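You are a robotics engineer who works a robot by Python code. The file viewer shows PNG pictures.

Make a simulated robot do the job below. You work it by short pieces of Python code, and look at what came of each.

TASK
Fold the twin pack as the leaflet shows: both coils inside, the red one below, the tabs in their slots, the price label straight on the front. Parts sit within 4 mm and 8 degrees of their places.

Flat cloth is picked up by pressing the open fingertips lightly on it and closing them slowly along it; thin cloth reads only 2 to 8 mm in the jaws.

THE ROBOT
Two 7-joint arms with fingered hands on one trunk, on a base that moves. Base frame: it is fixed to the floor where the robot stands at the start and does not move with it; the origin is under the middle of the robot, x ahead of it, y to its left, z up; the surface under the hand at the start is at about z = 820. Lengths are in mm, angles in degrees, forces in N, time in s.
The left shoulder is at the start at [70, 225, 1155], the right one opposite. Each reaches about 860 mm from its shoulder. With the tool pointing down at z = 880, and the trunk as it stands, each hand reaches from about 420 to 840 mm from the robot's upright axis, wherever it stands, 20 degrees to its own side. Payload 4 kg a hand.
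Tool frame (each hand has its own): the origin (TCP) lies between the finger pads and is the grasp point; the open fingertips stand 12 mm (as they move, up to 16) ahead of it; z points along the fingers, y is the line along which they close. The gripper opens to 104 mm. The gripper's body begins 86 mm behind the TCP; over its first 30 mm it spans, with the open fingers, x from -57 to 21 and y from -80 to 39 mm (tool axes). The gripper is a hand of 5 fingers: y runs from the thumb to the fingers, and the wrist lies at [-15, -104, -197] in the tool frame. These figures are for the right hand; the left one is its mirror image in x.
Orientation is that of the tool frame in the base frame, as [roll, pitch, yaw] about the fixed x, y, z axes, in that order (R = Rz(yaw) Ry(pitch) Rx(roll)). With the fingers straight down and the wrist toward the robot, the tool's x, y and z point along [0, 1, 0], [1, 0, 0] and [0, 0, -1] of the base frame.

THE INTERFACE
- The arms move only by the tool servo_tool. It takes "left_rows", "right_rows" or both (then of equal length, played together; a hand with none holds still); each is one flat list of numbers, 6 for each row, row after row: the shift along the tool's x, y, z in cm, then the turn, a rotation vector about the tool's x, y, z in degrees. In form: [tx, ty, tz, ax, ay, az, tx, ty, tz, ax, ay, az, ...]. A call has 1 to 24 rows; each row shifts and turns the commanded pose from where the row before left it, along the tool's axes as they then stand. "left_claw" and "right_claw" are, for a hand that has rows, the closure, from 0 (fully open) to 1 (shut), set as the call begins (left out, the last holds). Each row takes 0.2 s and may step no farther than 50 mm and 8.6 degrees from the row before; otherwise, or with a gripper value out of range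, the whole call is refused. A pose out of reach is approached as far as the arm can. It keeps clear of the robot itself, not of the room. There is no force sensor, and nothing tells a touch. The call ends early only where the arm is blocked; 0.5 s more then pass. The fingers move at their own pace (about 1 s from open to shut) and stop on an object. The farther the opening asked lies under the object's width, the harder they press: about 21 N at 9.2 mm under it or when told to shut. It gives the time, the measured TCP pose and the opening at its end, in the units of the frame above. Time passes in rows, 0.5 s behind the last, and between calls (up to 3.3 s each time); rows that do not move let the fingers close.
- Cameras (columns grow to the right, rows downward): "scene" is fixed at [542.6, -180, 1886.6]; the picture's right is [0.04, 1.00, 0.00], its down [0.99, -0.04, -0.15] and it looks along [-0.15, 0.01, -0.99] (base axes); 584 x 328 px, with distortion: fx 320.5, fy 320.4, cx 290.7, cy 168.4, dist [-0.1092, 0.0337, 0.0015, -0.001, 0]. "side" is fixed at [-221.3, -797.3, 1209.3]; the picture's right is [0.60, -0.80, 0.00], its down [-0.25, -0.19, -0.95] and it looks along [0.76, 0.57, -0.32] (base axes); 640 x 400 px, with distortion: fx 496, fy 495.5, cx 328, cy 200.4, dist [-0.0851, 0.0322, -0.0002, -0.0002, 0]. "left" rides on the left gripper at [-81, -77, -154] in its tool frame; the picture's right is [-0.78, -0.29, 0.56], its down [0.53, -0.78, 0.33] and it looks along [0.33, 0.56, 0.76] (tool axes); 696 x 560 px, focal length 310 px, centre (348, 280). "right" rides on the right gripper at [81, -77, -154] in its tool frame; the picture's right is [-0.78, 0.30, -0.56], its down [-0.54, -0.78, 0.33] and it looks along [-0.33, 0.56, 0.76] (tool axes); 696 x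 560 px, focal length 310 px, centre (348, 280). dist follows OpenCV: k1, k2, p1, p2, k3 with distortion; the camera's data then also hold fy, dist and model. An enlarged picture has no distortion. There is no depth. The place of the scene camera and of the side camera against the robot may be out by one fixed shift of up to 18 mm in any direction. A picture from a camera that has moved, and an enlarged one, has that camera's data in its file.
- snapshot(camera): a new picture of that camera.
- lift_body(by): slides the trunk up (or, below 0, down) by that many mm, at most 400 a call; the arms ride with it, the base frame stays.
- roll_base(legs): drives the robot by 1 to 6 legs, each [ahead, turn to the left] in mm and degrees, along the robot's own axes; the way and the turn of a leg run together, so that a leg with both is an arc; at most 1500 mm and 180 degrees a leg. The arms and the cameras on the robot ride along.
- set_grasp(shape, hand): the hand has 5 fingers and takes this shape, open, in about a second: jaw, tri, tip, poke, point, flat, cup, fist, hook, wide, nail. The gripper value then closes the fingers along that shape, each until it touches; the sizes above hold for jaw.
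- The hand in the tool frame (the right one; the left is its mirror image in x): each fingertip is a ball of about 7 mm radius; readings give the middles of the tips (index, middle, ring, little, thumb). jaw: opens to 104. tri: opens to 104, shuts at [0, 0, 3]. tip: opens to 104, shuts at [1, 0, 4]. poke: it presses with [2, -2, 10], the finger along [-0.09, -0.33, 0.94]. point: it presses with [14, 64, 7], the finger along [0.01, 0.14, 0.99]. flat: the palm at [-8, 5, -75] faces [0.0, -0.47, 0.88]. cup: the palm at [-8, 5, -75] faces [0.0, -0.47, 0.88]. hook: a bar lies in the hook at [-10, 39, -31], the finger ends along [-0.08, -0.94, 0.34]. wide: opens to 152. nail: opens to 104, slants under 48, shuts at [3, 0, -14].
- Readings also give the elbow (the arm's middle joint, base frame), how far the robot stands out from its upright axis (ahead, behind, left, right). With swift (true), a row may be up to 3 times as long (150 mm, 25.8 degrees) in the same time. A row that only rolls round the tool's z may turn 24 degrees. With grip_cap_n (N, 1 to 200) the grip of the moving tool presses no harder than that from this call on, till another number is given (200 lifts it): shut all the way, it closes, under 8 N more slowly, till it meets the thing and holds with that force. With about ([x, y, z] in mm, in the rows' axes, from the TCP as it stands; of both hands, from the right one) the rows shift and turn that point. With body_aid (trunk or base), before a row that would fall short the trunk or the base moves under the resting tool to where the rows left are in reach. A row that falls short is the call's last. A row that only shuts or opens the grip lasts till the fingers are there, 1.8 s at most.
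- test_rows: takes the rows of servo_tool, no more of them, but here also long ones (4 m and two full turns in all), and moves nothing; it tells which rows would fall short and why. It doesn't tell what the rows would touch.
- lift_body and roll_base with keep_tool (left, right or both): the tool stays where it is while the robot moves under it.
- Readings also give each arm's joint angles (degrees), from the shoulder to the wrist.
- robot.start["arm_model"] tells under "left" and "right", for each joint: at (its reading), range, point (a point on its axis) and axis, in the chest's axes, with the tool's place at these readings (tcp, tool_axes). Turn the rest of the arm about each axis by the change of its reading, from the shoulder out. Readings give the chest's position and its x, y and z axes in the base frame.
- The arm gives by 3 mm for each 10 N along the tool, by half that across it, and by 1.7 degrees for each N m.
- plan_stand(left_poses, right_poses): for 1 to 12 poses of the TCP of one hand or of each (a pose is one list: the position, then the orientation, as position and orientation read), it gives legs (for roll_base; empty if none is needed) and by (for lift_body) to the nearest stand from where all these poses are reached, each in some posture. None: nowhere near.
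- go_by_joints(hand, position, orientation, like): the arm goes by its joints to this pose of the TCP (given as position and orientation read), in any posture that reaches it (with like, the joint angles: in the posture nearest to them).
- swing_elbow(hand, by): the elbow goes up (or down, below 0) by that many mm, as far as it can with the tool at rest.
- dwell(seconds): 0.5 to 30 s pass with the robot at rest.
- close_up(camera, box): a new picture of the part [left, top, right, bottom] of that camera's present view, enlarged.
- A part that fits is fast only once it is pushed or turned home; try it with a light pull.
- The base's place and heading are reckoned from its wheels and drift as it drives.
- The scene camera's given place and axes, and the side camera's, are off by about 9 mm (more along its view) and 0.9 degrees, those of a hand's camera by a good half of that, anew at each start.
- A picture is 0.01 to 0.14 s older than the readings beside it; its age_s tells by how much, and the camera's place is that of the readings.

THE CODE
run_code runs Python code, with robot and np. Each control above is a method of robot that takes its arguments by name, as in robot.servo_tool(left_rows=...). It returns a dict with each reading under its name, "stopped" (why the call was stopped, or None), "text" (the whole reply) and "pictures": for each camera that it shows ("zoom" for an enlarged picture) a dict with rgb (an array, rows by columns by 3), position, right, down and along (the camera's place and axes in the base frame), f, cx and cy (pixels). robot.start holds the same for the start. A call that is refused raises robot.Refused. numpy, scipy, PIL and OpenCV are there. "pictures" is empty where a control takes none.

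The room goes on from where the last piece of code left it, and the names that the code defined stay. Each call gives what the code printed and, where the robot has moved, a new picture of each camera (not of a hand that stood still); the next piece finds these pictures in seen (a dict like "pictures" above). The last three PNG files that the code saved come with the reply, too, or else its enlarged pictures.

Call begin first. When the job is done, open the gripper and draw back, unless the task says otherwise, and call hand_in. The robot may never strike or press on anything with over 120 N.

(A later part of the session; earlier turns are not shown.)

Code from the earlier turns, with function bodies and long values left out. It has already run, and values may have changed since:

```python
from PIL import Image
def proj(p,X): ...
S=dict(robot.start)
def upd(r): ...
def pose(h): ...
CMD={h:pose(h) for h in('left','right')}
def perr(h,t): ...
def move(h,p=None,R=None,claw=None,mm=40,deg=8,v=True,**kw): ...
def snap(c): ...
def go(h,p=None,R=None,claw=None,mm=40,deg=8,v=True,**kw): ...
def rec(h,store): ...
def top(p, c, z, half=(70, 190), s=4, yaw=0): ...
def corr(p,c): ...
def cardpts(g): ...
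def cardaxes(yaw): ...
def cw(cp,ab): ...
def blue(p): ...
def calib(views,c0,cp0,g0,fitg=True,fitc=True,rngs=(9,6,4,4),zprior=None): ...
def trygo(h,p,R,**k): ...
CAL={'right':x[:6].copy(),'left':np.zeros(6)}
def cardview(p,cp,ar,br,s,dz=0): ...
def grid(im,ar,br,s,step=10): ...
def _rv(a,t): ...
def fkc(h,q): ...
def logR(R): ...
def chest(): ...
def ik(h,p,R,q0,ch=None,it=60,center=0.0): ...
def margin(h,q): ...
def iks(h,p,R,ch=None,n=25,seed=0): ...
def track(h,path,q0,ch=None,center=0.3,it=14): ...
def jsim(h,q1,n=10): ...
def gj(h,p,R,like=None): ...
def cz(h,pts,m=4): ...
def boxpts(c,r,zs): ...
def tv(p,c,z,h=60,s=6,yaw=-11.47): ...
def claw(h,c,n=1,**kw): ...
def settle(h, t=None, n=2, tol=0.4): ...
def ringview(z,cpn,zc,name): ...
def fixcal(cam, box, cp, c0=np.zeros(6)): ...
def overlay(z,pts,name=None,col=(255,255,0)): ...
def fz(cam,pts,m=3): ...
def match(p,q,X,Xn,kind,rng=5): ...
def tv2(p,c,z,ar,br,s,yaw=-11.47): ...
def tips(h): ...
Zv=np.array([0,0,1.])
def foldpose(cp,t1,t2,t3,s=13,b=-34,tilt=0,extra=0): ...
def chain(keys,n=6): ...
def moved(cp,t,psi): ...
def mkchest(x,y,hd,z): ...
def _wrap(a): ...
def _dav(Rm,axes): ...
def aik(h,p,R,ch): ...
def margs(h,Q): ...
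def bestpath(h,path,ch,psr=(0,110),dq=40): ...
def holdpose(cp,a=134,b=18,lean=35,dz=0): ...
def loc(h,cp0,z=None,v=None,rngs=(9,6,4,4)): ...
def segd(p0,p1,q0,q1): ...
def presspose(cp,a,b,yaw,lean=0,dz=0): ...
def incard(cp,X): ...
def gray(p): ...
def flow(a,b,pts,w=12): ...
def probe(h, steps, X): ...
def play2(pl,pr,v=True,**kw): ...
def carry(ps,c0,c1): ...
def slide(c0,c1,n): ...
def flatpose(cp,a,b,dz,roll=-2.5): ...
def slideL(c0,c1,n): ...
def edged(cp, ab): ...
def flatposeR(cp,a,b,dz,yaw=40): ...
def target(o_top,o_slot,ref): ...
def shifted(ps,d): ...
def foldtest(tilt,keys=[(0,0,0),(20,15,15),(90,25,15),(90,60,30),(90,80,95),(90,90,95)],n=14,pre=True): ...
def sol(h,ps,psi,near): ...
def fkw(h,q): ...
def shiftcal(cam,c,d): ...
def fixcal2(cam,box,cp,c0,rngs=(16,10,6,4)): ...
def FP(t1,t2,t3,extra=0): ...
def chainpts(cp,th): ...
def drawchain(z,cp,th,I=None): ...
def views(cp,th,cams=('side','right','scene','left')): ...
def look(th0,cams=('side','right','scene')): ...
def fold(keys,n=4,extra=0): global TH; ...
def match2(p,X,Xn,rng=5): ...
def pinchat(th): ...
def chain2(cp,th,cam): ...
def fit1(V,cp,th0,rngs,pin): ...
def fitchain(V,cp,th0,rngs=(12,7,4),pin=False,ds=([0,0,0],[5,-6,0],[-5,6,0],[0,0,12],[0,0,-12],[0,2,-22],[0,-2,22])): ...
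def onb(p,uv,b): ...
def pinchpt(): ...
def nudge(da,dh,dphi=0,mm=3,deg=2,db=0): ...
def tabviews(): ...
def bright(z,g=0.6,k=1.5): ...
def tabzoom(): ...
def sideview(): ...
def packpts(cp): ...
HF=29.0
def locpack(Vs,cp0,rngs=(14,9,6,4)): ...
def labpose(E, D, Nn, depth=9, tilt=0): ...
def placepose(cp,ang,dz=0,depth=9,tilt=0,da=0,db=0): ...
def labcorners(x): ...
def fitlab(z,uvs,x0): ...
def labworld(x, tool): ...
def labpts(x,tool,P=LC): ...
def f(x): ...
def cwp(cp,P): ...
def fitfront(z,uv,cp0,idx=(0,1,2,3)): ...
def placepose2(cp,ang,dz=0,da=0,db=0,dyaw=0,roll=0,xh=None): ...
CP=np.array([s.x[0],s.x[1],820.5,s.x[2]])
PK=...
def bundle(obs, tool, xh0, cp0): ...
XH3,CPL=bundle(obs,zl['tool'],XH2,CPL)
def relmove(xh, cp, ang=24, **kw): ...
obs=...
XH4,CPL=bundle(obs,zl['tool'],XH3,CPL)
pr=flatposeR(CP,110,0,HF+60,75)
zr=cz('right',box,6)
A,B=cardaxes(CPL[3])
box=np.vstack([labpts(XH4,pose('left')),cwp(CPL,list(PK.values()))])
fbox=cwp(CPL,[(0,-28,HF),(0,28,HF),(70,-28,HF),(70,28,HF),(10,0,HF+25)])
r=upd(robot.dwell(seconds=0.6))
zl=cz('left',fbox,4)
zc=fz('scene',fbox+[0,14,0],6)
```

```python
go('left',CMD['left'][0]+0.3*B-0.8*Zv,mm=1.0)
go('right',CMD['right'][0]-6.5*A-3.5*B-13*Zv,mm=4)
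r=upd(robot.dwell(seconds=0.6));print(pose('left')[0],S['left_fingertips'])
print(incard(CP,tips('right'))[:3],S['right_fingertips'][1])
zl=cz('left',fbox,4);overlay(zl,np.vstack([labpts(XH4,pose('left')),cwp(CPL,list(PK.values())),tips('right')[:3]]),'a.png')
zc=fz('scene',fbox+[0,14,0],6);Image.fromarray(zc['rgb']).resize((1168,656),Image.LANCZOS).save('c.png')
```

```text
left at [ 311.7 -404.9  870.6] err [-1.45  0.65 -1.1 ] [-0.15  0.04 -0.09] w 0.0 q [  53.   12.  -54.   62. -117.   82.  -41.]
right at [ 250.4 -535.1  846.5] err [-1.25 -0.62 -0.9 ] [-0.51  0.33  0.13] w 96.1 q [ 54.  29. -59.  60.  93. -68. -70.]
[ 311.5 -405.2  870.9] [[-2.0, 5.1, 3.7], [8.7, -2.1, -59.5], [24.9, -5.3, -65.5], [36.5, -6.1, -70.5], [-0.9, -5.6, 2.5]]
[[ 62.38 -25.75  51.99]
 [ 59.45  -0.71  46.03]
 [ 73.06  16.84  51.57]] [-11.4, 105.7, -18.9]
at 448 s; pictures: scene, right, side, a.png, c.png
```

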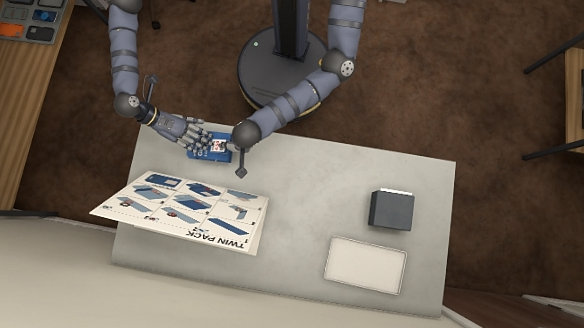

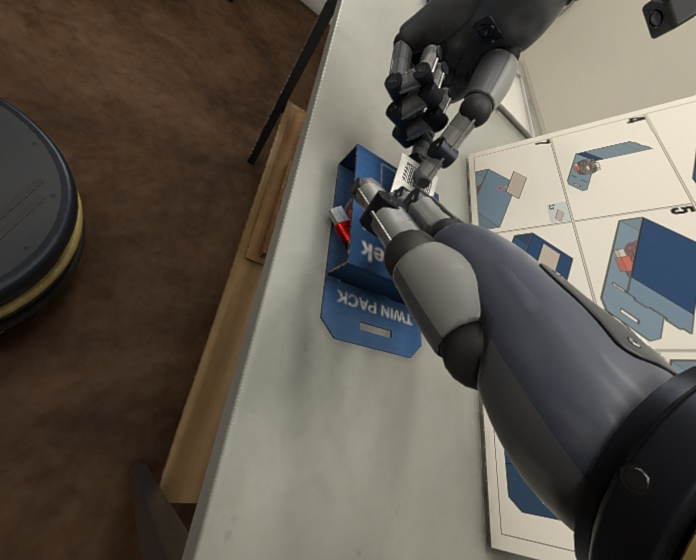

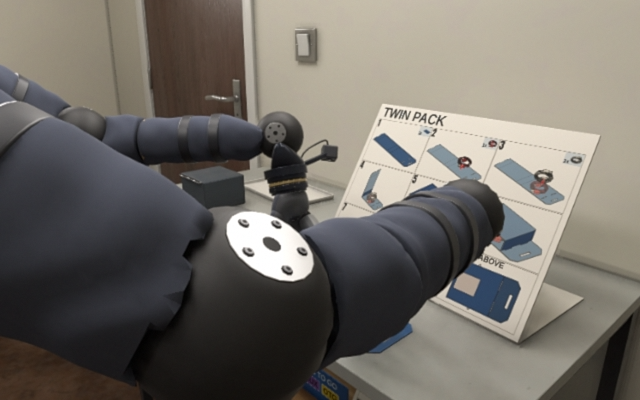

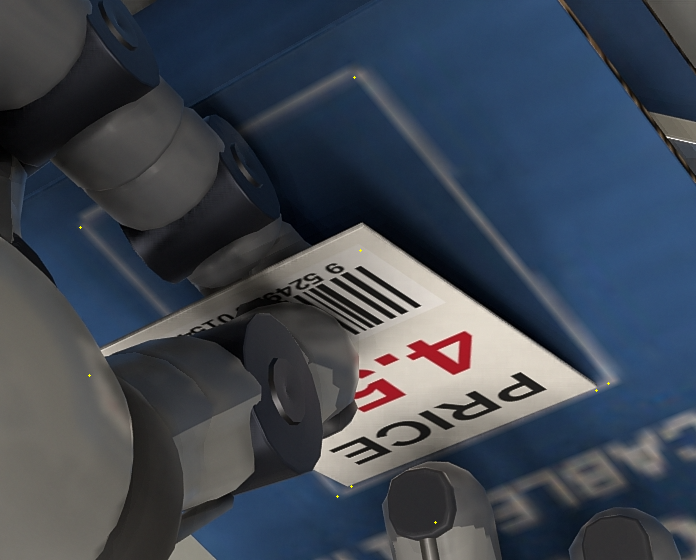

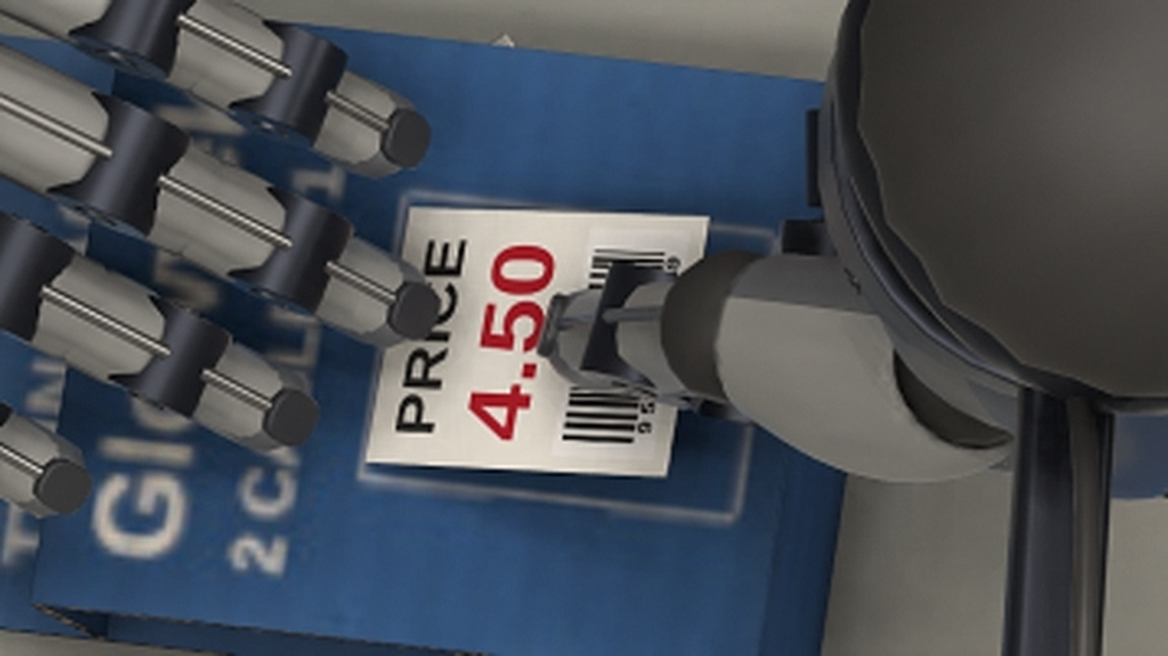

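```python
def lz(box=(300,270,460,399)):
    return corr(robot.close_up(camera='left',box=list(box))['pictures']['zoom'],CAL['left'])
i0=lz()
Image.fromarray(i0['rgb']).save('a.png')
uv=proj(i0,tips('right')[1:2])[0];print(uv)
go('right',CMD['right'][0]-4*Zv,mm=2)
i1=lz()
print(incard(CP,tips('right'))[1],S['right_fingertips'][1])
go('right',CMD['right'][0]-2*Zv,mm=1)
i2=lz()
print(incard(CP,tips('right'))[1],S['right_fingertips'][1])
Image.fromarray(i1['rgb']).save('b.png');Image.fromarray(i2['rgb']).save('c.png')
```

```text
[343.53 464.83]
right at [ 250.1 -535.   841.7] err [-0.95 -0.72 -0.1 ] [-0.51  0.33  0.13] w 96.1 q [ 54.  28. -59.  59.  93. -67. -71.]
[59.18 -0.95 41.23] [-11.4, 105.7, -18.9]
right at [ 250.5 -536.   839.6] err [-1.35  0.28  0.  ] [-0.51  0.33  0.13] w 96.1 q [ 54.  28. -59.  58.  93. -67. -71.]
[60.11 -0.4  39.13] [-11.4, 105.7, -18.9]
at 450 s; pictures: scene, right, side, a.png, b.png, c.png
```

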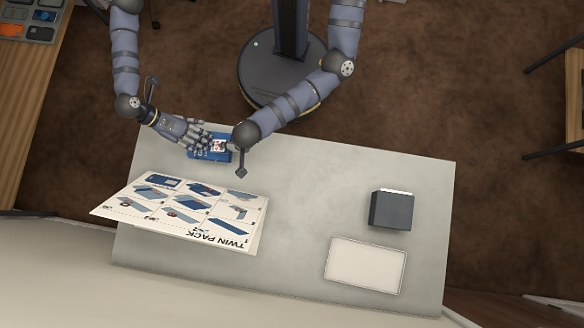

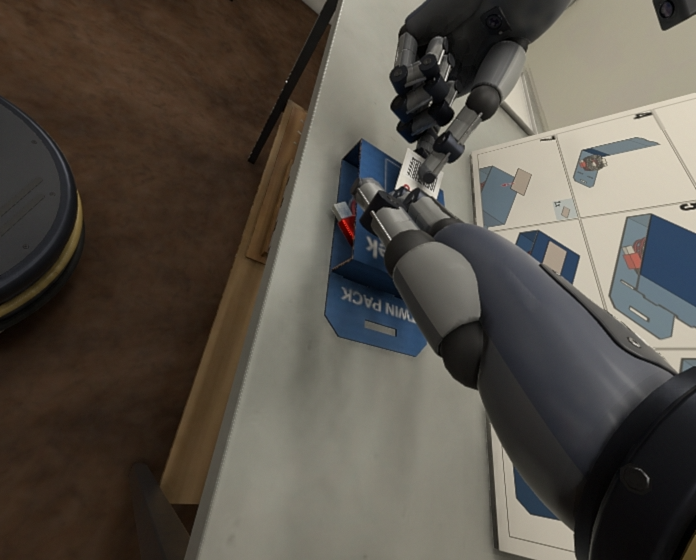

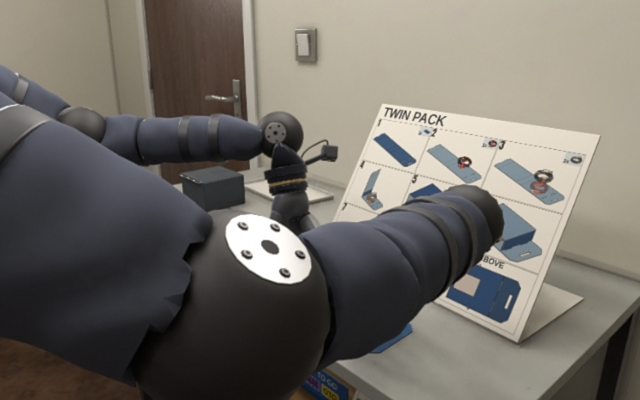

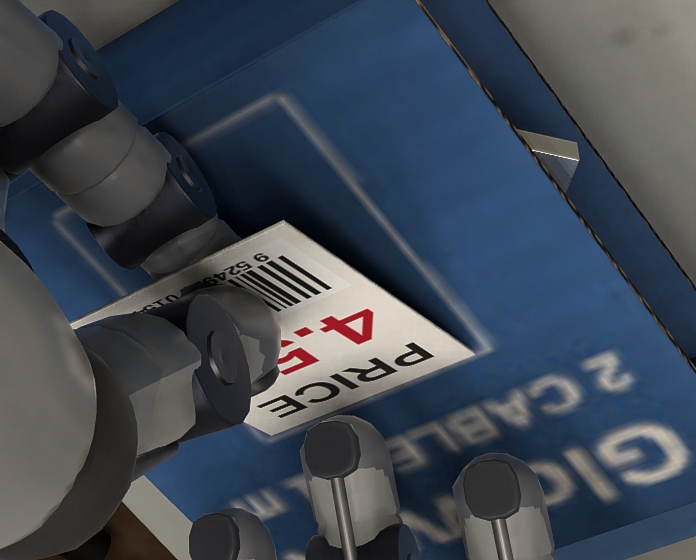

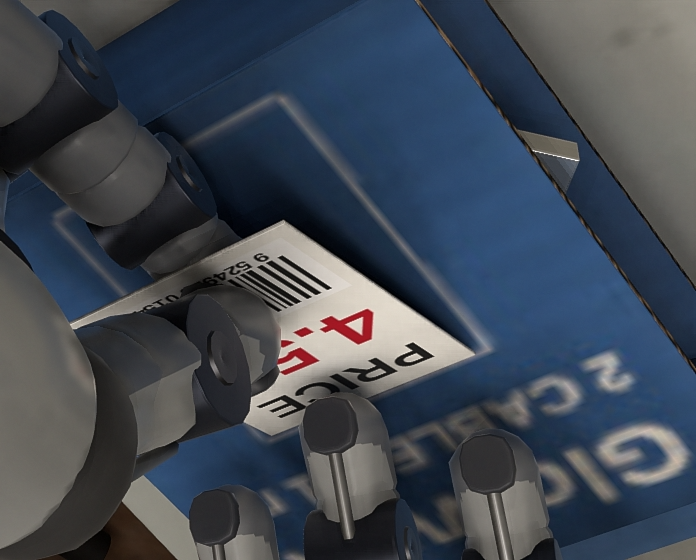

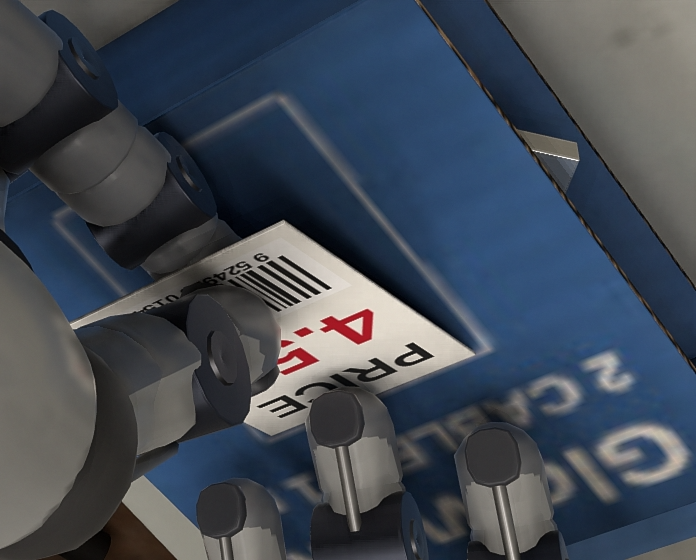

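```python
print(proj(i2,cwp(CPL,[(56.5,0,HF+9.7),(61.8,20,HF),(63,22.3,HF)])))
pts=np.array([(336,418),(492,456),(222,508),(400,360),(300,280),(560,400),(225,355)],float)
prev=i2
for k in range(2):
    go('right',CMD['right'][0]-1.2*Zv,mm=1.2,v=False)
    i=lz();fl=flow(prev,i,pts,20);pts=pts+fl;prev=i
    print(incard(CP,tips('right'))[1],S['right_fingertips'][1],fl.round(1).tolist())
Image.fromarray(i['rgb']).save('a.png')
zc=fz('scene',fbox+[0,14,0],6);Image.fromarray(zc['rgb']).resize((1168,656),Image.LANCZOS).save('c.png')
```

```text
[[344.95 419.14]
 [468.67 351.78]
 [484.94 351.34]]
[60.4   0.87 40.13] [-11.7, 106.3, -19.7] [[1.100000023841858, 2.5], [0.30000001192092896, -6.699999809265137], [1.7999999523162842, -5.599999904632568], [0.10000000149011612, -0.4000000059604645], [-0.20000000298023224, -0.30000001192092896], [0.30000001192092896, 0.10000000149011612], [-0.0, -0.10000000149011612]]
[60.02  0.31 39.73] [-11.8, 107.1, -19.5] [[0.5, -2.5999999046325684], [0.699999988079071, -3.5], [1.5, -3.200000047683716], [0.20000000298023224, -0.4000000059604645], [-0.20000000298023224, -0.30000001192092896], [0.30000001192092896, 0.0], [-0.10000000149011612, -0.20000000298023224]]
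at 451 s; pictures: scene, side, a.png, c.png
```

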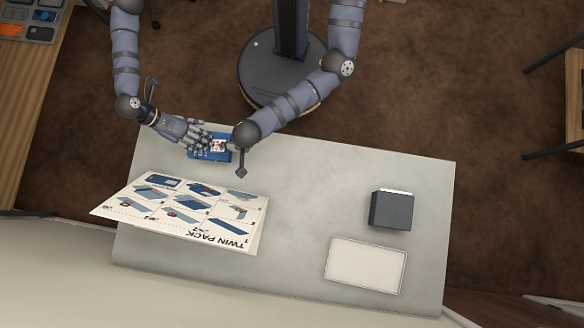

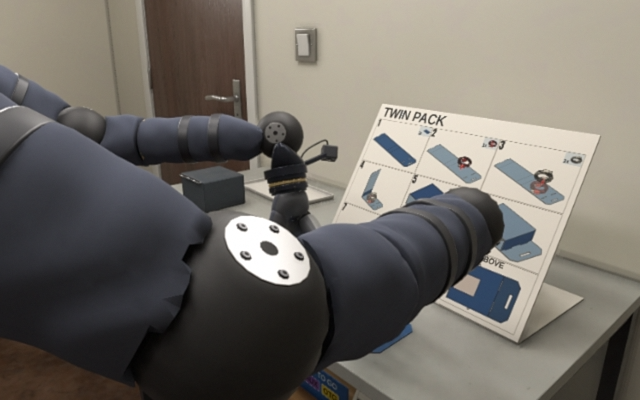

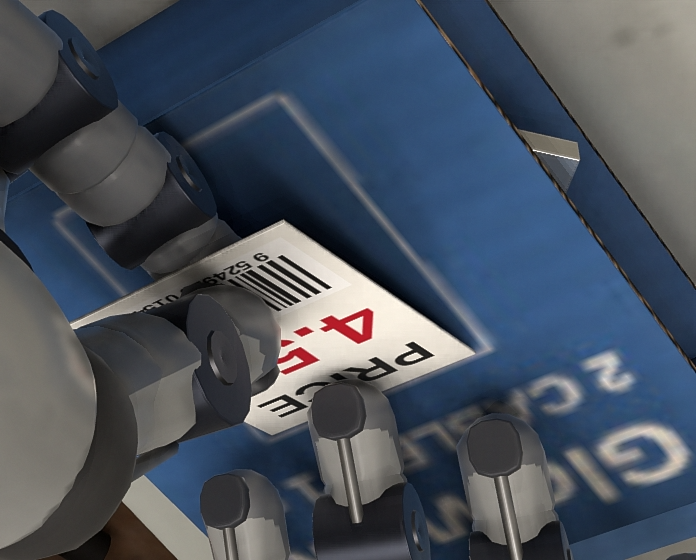

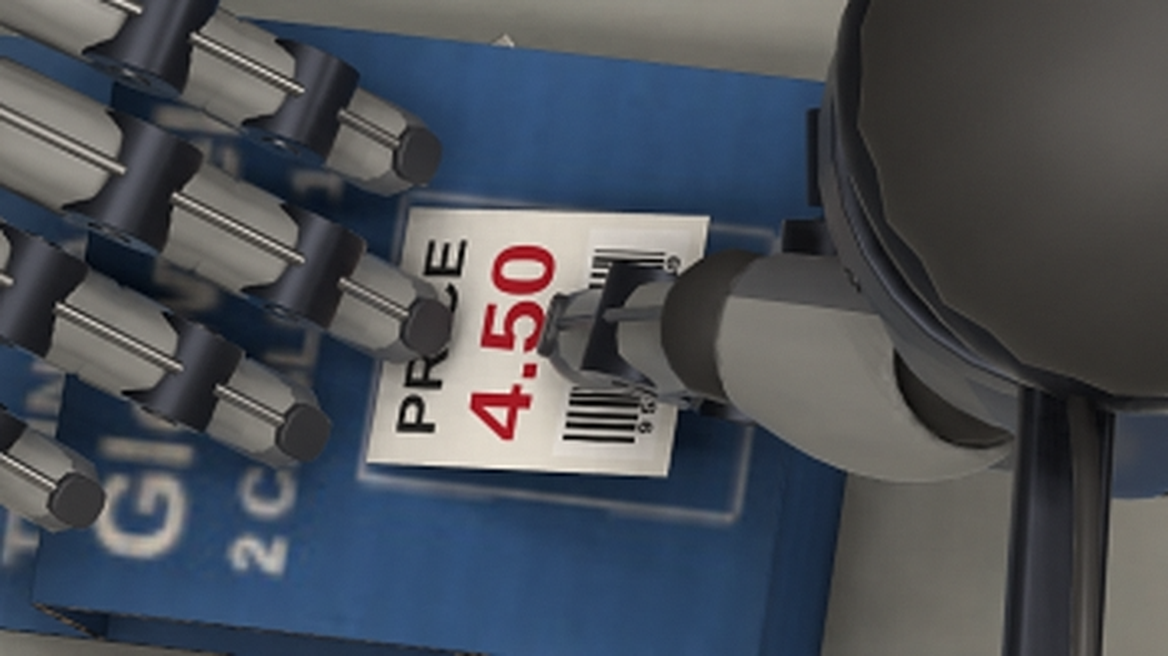

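```python
go('right',CMD['right'][0]-1.8*Zv,mm=0.9)
print(incard(CP,tips('right'))[:3],S['right_fingertips'][1])
i=lz();Image.fromarray(i['rgb']).save('a.png')
move('left',CMD['left'][0]+1.5*Zv,claw=0.94,mm=0.5)
r=upd(robot.dwell(seconds=0.6));print(S['left_gripper_width'],S['left_fingertips'],S['right_fingertips'][1])
print(incard(CPL,tips('left'))[[0,4]])
i=lz();Image.fromarray(i['rgb']).save('b.png')
zc=fz('scene',fbox+[0,14,0],6);Image.fromarray(zc['rgb']).resize((1168,656),Image.LANCZOS).save('c.png')
```

```text
right at [ 250.2 -534.6  837.7] err [-1.05 -1.12 -2.3 ] [-0.74  0.55  0.33] w 96.1 q [ 54.  28. -61.  58.  95. -66. -72.]
[[ 61.87 -25.7   43.67]
 [ 57.76   0.12  38.42]
 [ 72.69  16.85  43.33]] [-11.8, 107.1, -19.5]
left at [ 310.8 -405.3  870.8] err [-0.55  1.05  0.2 ] [-0.15  0.05  0.01] w 5.1 q [  53.   12.  -54.   62. -117.   82.  -41.]
5.1 [[-2.1, 10.1, 4.4], [8.7, -2.1, -59.5], [24.9, -5.3, -65.5], [36.5, -6.1, -70.5], [0.3, -11.0, 3.2]] [-10.5, 105.9, -20.9]
[[15.27  2.59 41.79]
 [25.92  2.46 60.2 ]]
at 454 s; pictures: scene, left, side, a.png, b.png, c.png
```

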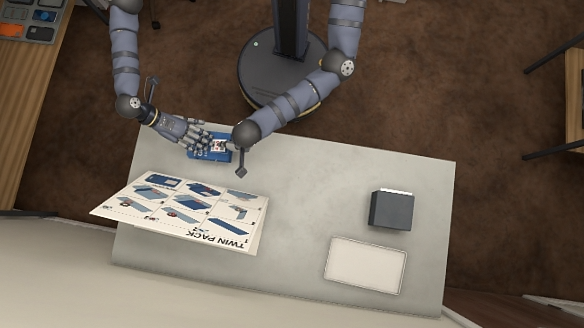

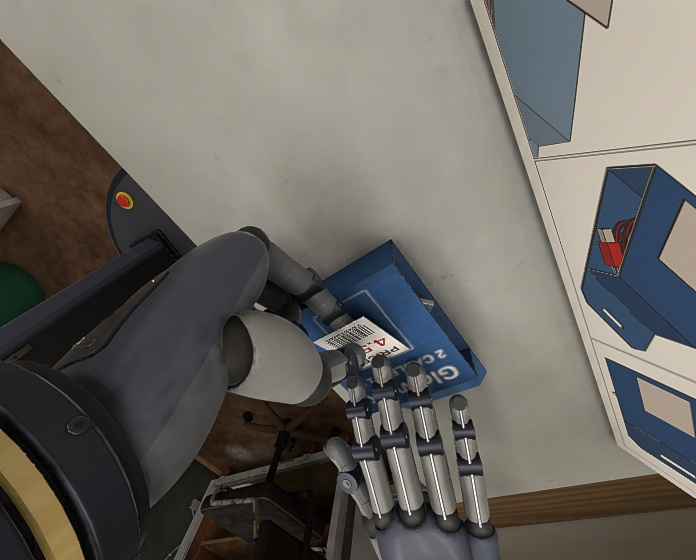

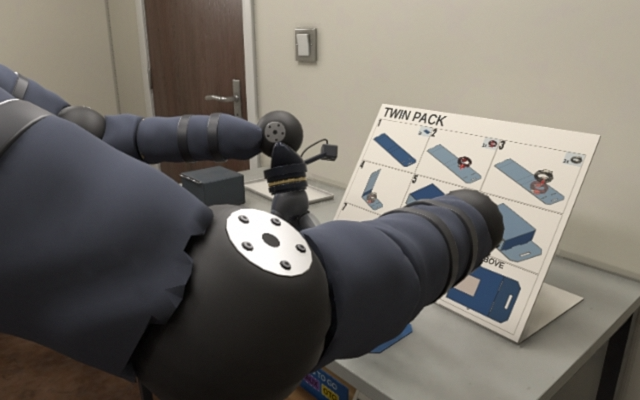

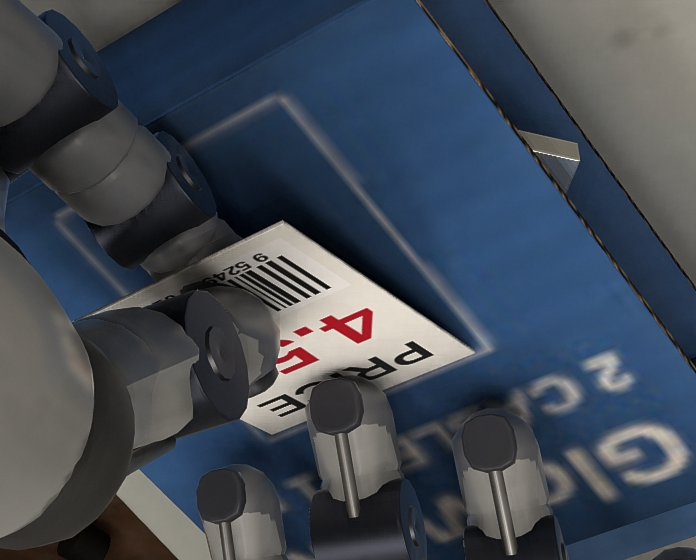

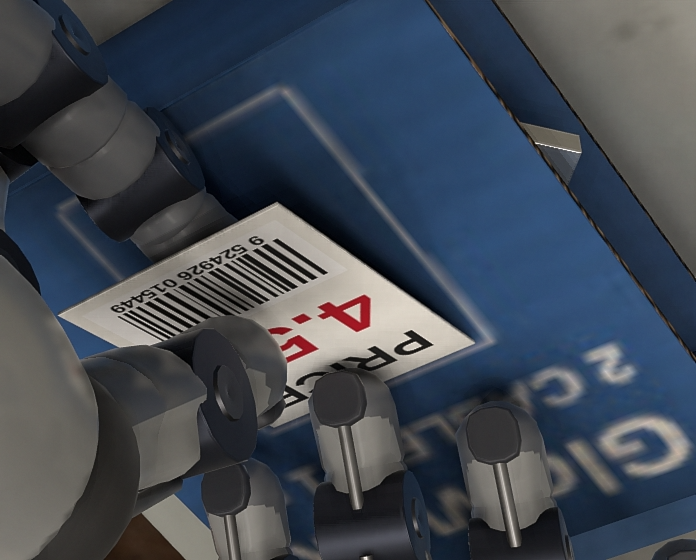

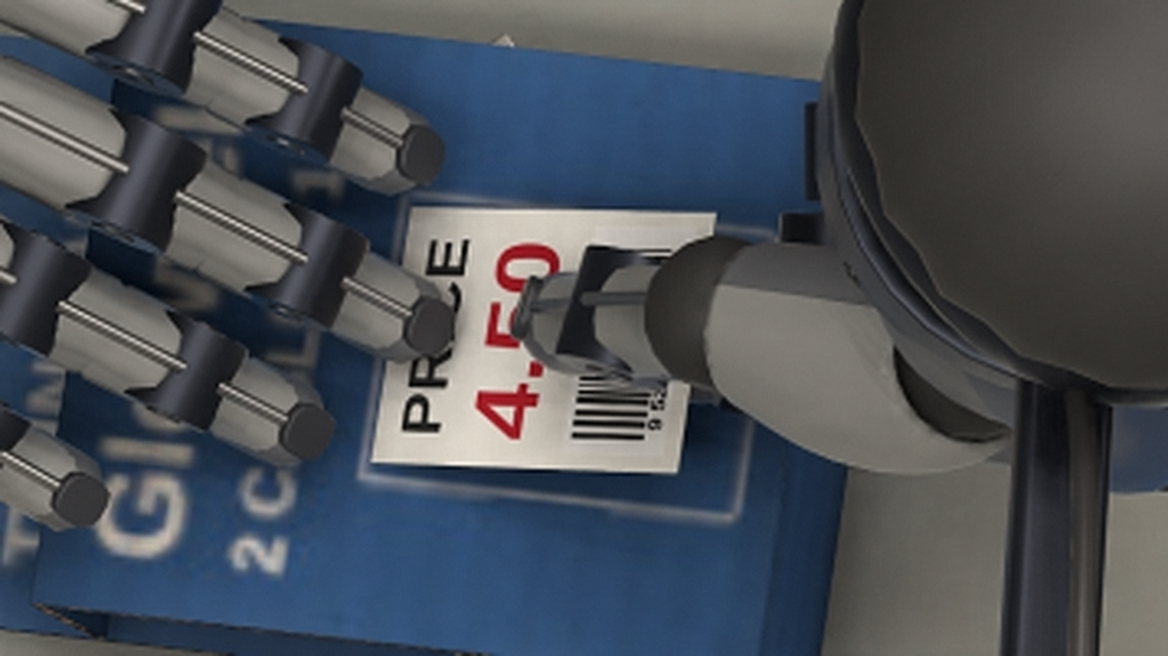

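```python
go('left',CMD['left'][0]-6*A,mm=1.0)
print(S['left_fingertips'][0],S['right_fingertips'][1])
i=lz();Image.fromarray(i['rgb']).save('b.png')
zc=fz('scene',fbox+[0,14,0],6);Image.fromarray(zc['rgb']).resize((1168,656),Image.LANCZOS).save('c.png')
```

```text
left at [ 310.3 -398.5  871.9] err [ 0.9   0.17 -0.9 ] [-0.15  0.05  0.01] w 5.1 q [  52.   12.  -54.   63. -117.   82.  -40.]
[-2.1, 10.1, 4.4] [-10.4, 106.1, -18.3]
at 456 s; pictures: scene, left, side, b.png, c.png
```

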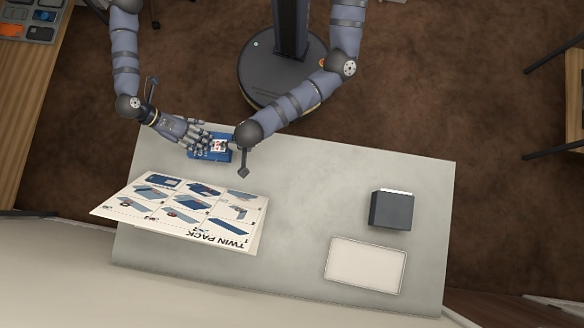

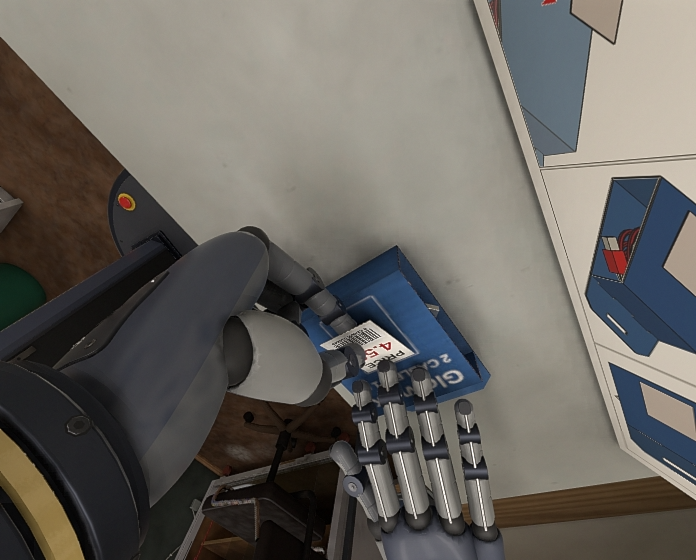

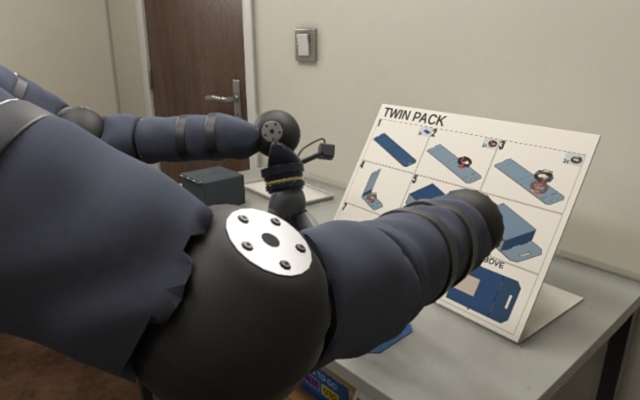

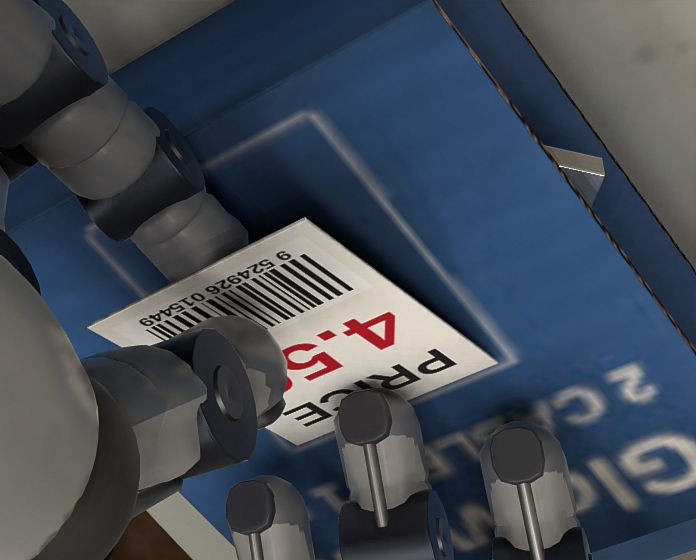

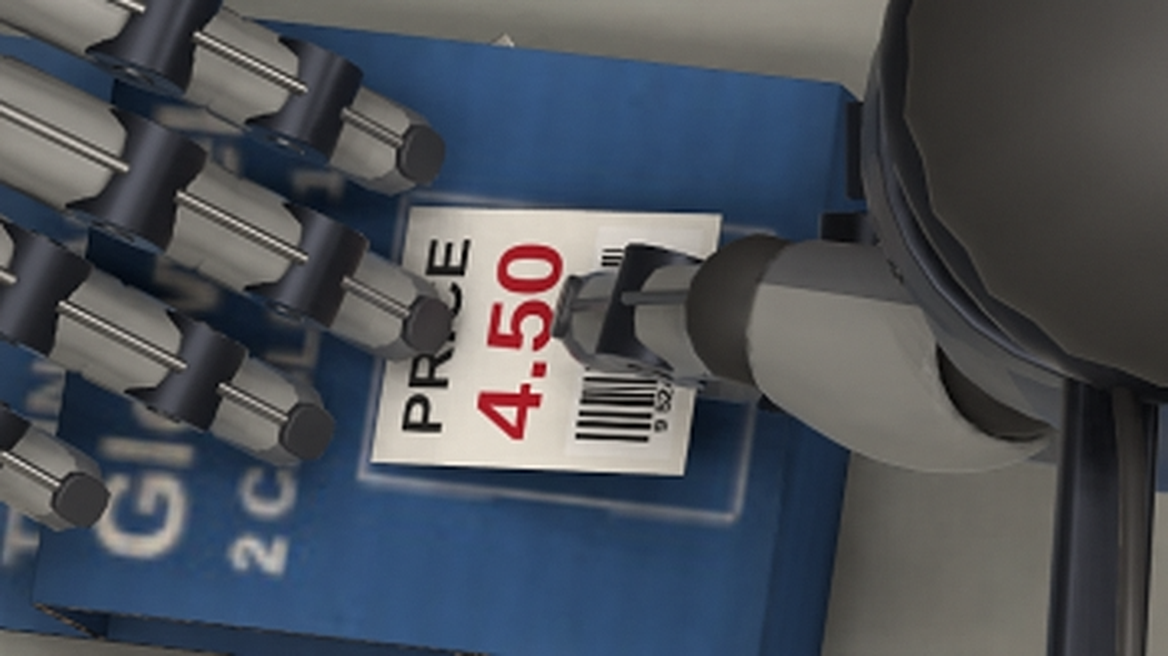

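```python
go('left',CMD['left'][0]-10*A,mm=0.8)
i=lz();Image.fromarray(i['rgb']).save('a.png')
go('left',CMD['left'][0]-12*A,mm=1.5)
print(S['left_fingertips'][0],S['right_fingertips'][1],incard(CP,tips('right'))[:3])
i=lz((320,280,480,409));Image.fromarray(i['rgb']).save('b.png')
zc=fz('scene',fbox+[0,14,0],6);Image.fromarray(zc['rgb']).resize((1168,656),Image.LANCZOS).save('c.png')
```

```text
left at [ 312.  -389.4  871.6] err [ 0.77  0.95 -0.6 ] [-0.15  0.04 -0.09] w 5.1 q [  52.   14.  -53.   64. -116.   82.  -41.]
left at [ 313.4 -376.6  872.4] err [ 1.26 -0.   -1.4 ] [-0.05  0.03  0.1 ] w 7.1 q [  52.   16.  -53.   66. -116.   83.  -41.]
[-1.2, 11.0, 3.9] [-10.4, 106.1, -18.3] [[ 62.04 -25.7   43.29]
 [ 58.47  -1.5   36.78]
 [ 72.79  16.88  42.88]]
at 461 s; pictures: scene, left, side, a.png, b.png, c.png
```

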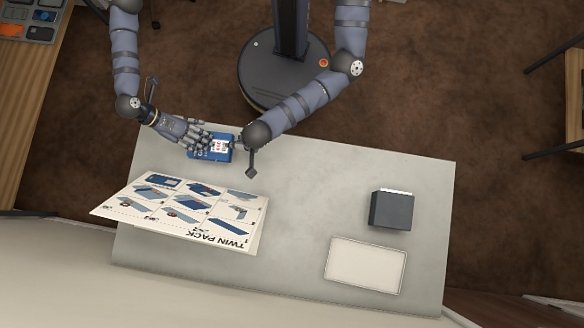

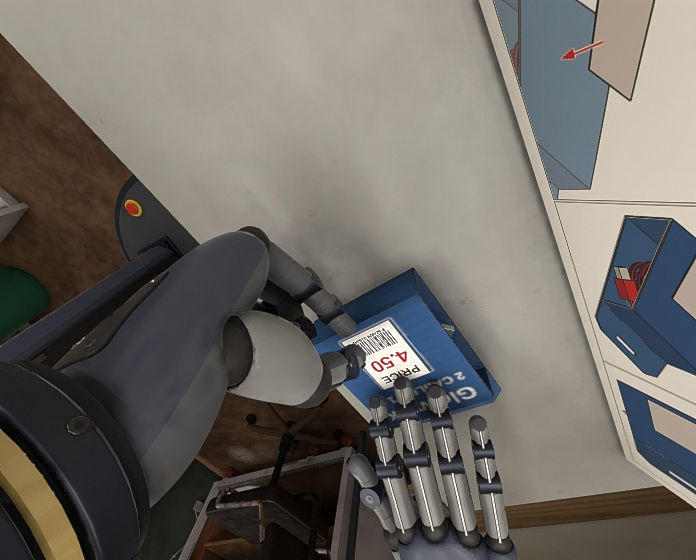

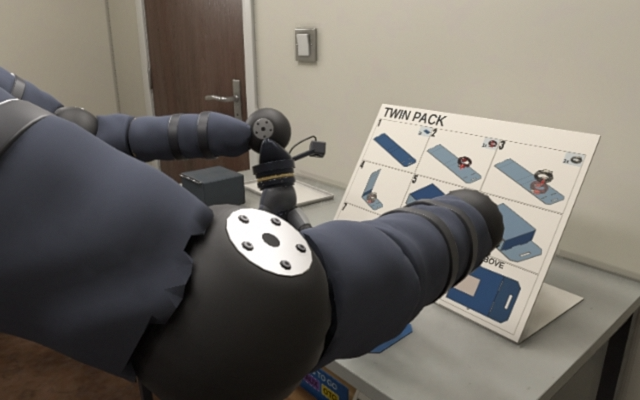

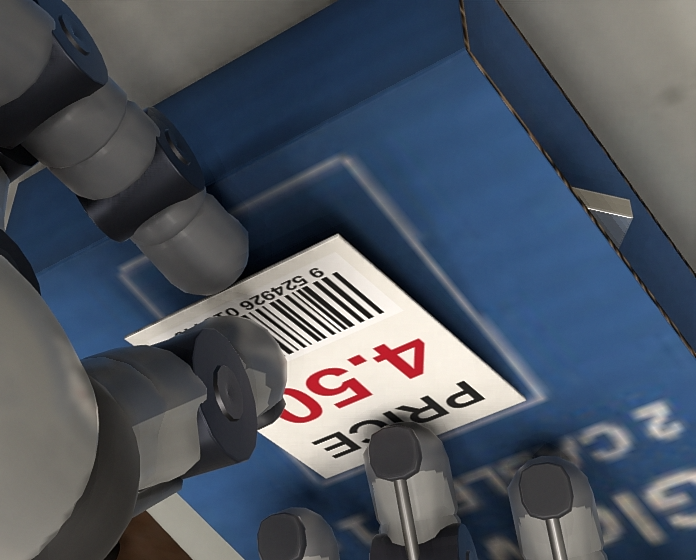

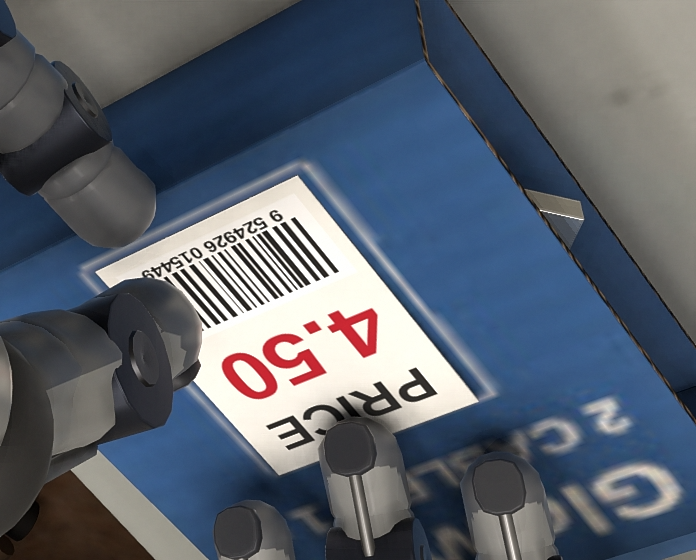

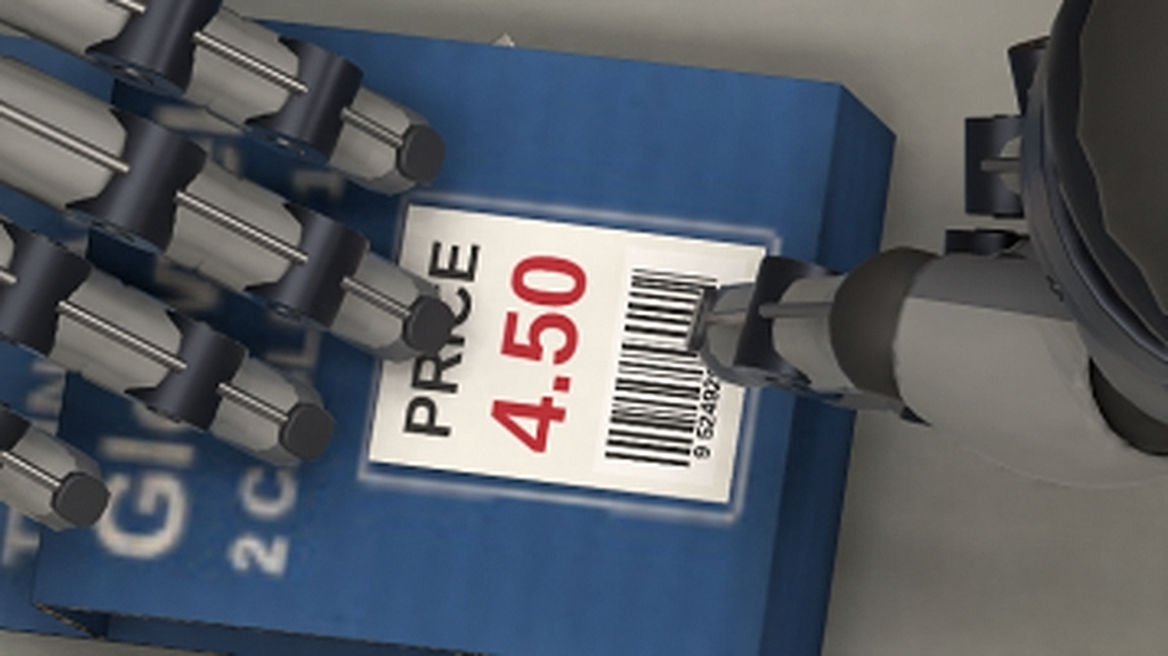

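```python
go('left',CMD['left'][0]-15*A+10*Zv,mm=5)
go('left',CMD['left'][0]-25*A+25*Zv,mm=10)
P0=CMD['right'][0].copy()   # fingertip on the label at about a=55,b=0, light press
def dab(da,db,extra=1.8,look=None):
    up=P0+da*A+db*B+9*Zv
    R=CMD['right'][1]
    move('right',[CMD['right'][0][0],CMD['right'][0][1],up[2]],mm=3,v=False)
    move('right',up,mm=8,v=False)
    move('right',up-5.5*Zv,mm=3,v=False)
    move('right',up-(9+extra)*Zv,mm=1.2,v=False)
    r=upd(robot.dwell(seconds=0.7))
    print('tip',incard(CP,tips('right'))[1],'err',(CMD['right'][0]-pose('right')[0]).round(1),r['stopped'])
    if look:
        z=cz('left',cwp(CPL,[(-5,-50,0),(-5,50,0),(115,-50,HF),(115,50,0),(60,0,HF+20)]),4);Image.fromarray(z['rgb']).save(look)
dab(0,0,look='a.png')
dab(-21,0,look='b.png')
zc=fz('scene',fbox+[0,14,0],6);Image.fromarray(zc['rgb']).resize((1168,656),Image.LANCZOS).save('c.png')
```

```text
left at [ 317.9 -362.1  882.8] err [-0.87  0.31 -1.8 ] [-0.15  0.05  0.01] w 7.1 q [  51.   18.  -52.   69. -115.   84.  -41.]
left at [ 320.1 -337.2  907.1] err [ 0.87  0.1  -1.1 ] [-0.15  0.05  0.01] w 7.1 q [  51.   22.  -50.   74. -114.   88.  -40.]
tip [58.23 -0.82 36.  ] err [-1.4 -0.9 -1.3] None
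tip [38.01 -1.15 37.09] err [-0.5 -0.3 -1.3] None
Traceback (most recent call last):
  File "code130", line 17, in <module>
    zc=fz('scene',fbox+[0,14,0],6);Image.fromarray(zc['rgb']).resize((1168,656),Image.LANCZOS).save('c.png')
  File "code27", line 5, in fz
    return corr(zoom_on(cam,corr(P0[cam],CAL[cam]),pts,m),CAL[cam])
                                 ~~^^^^^
IndexError: only integers, slices (`:`), ellipsis (`...`), numpy.newaxis (`None`) and integer or boolean arrays are valid indices
at 472 s; pictures: scene, right, left, side, a.png, b.png
```

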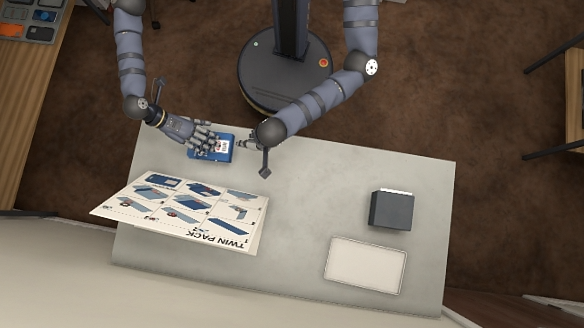

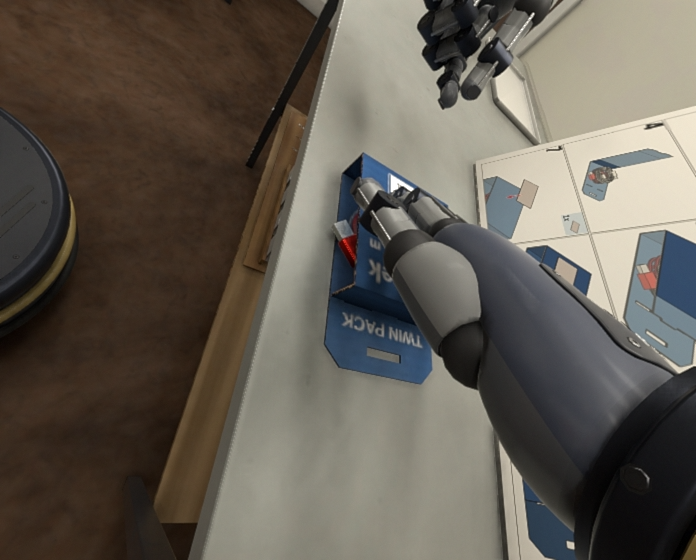

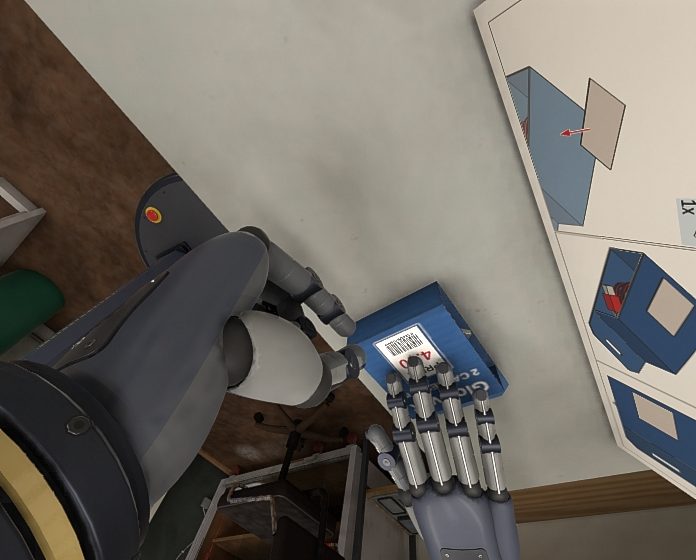

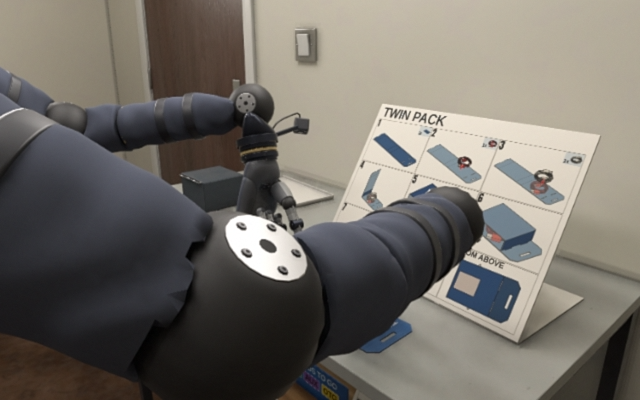

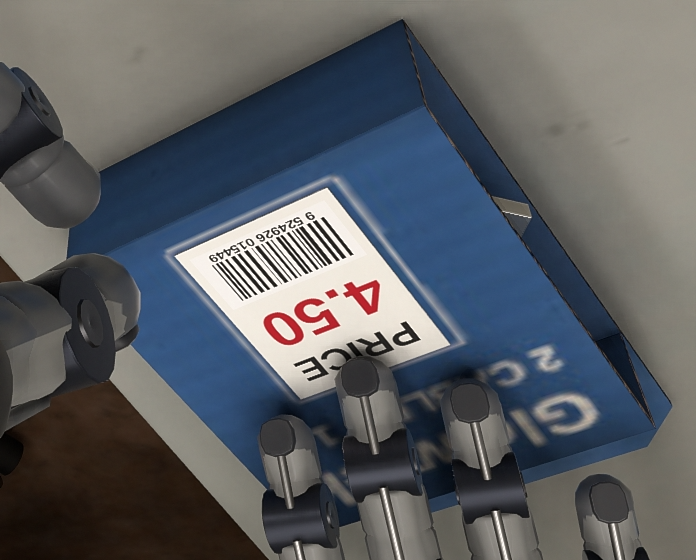

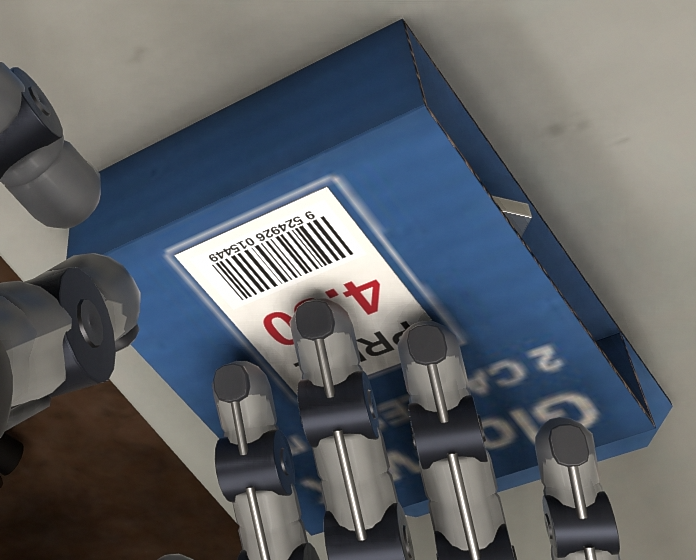

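```python
PP=P0.copy();P0={'scene':snap('scene'),'side':snap('side')}
def dab(da,db,extra=1.8,look=None,t=0.7):
    up=PP+da*A+db*B+9*Zv
    move('right',[CMD['right'][0][0],CMD['right'][0][1],up[2]],mm=3,v=False)
    move('right',up,mm=8,v=False)
    move('right',up-5.5*Zv,mm=3,v=False)
    move('right',up-(9+extra)*Zv,mm=1.2,v=False)
    r=upd(robot.dwell(seconds=t))
    print('tip',incard(CP,tips('right'))[:3,2],incard(CP,tips('right'))[1],'err',(CMD['right'][0]-pose('right')[0]).round(1),perr('right') if False else '',r['stopped'])
    if look:
        z=cz('left',cwp(CPL,[(-5,-50,0),(-5,50,0),(115,-50,HF),(115,50,0),(60,0,HF+20)]),4);Image.fromarray(z['rgb']).save(look)
move('right',CMD['right'][0]-2*Zv,mm=0.7)
r=upd(robot.dwell(seconds=1.5));print(incard(CP,tips('right'))[:3],S['right_fingertips'])
dab(-41,0,3,look='a.png')
dab(-41,12,3)
dab(-41,-11,3,look='b.png')
zc=fz('scene',fbox+[0,14,0],6);Image.fromarray(zc['rgb']).resize((1168,656),Image.LANCZOS).save('c.png')
```

```text
right at [ 253.7 -515.1  833.5] err [-1.25  0.11 -1.9 ] [-1.02  0.67  0.23] w 96.1 q [ 53.  27. -61.  59.  93. -65. -70.]
[[ 41.05 -24.81  40.45]
 [ 36.99   0.08  36.09]
 [ 51.5   17.83  40.2 ]] [[12.0, 96.4, -25.0], [-11.0, 106.6, -20.3], [-31.9, 97.2, -24.5], [-54.9, 76.5, -35.3], [41.6, 56.7, -46.7]]
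tip [39.89 34.59 39.48] [17.71 -2.03 34.59] err [-1.4  0.4 -1.5]  None
tip [39.92 35.02 39.66] [16.09 11.66 35.02] err [-2.6 -1.  -1.4]  None
tip [38.45 33.13 38.19] [ 16.67 -12.79  33.13] err [-1.3 -0.4 -0.1]  None
at 490 s; pictures: scene, right, side, a.png, b.png, c.png
```

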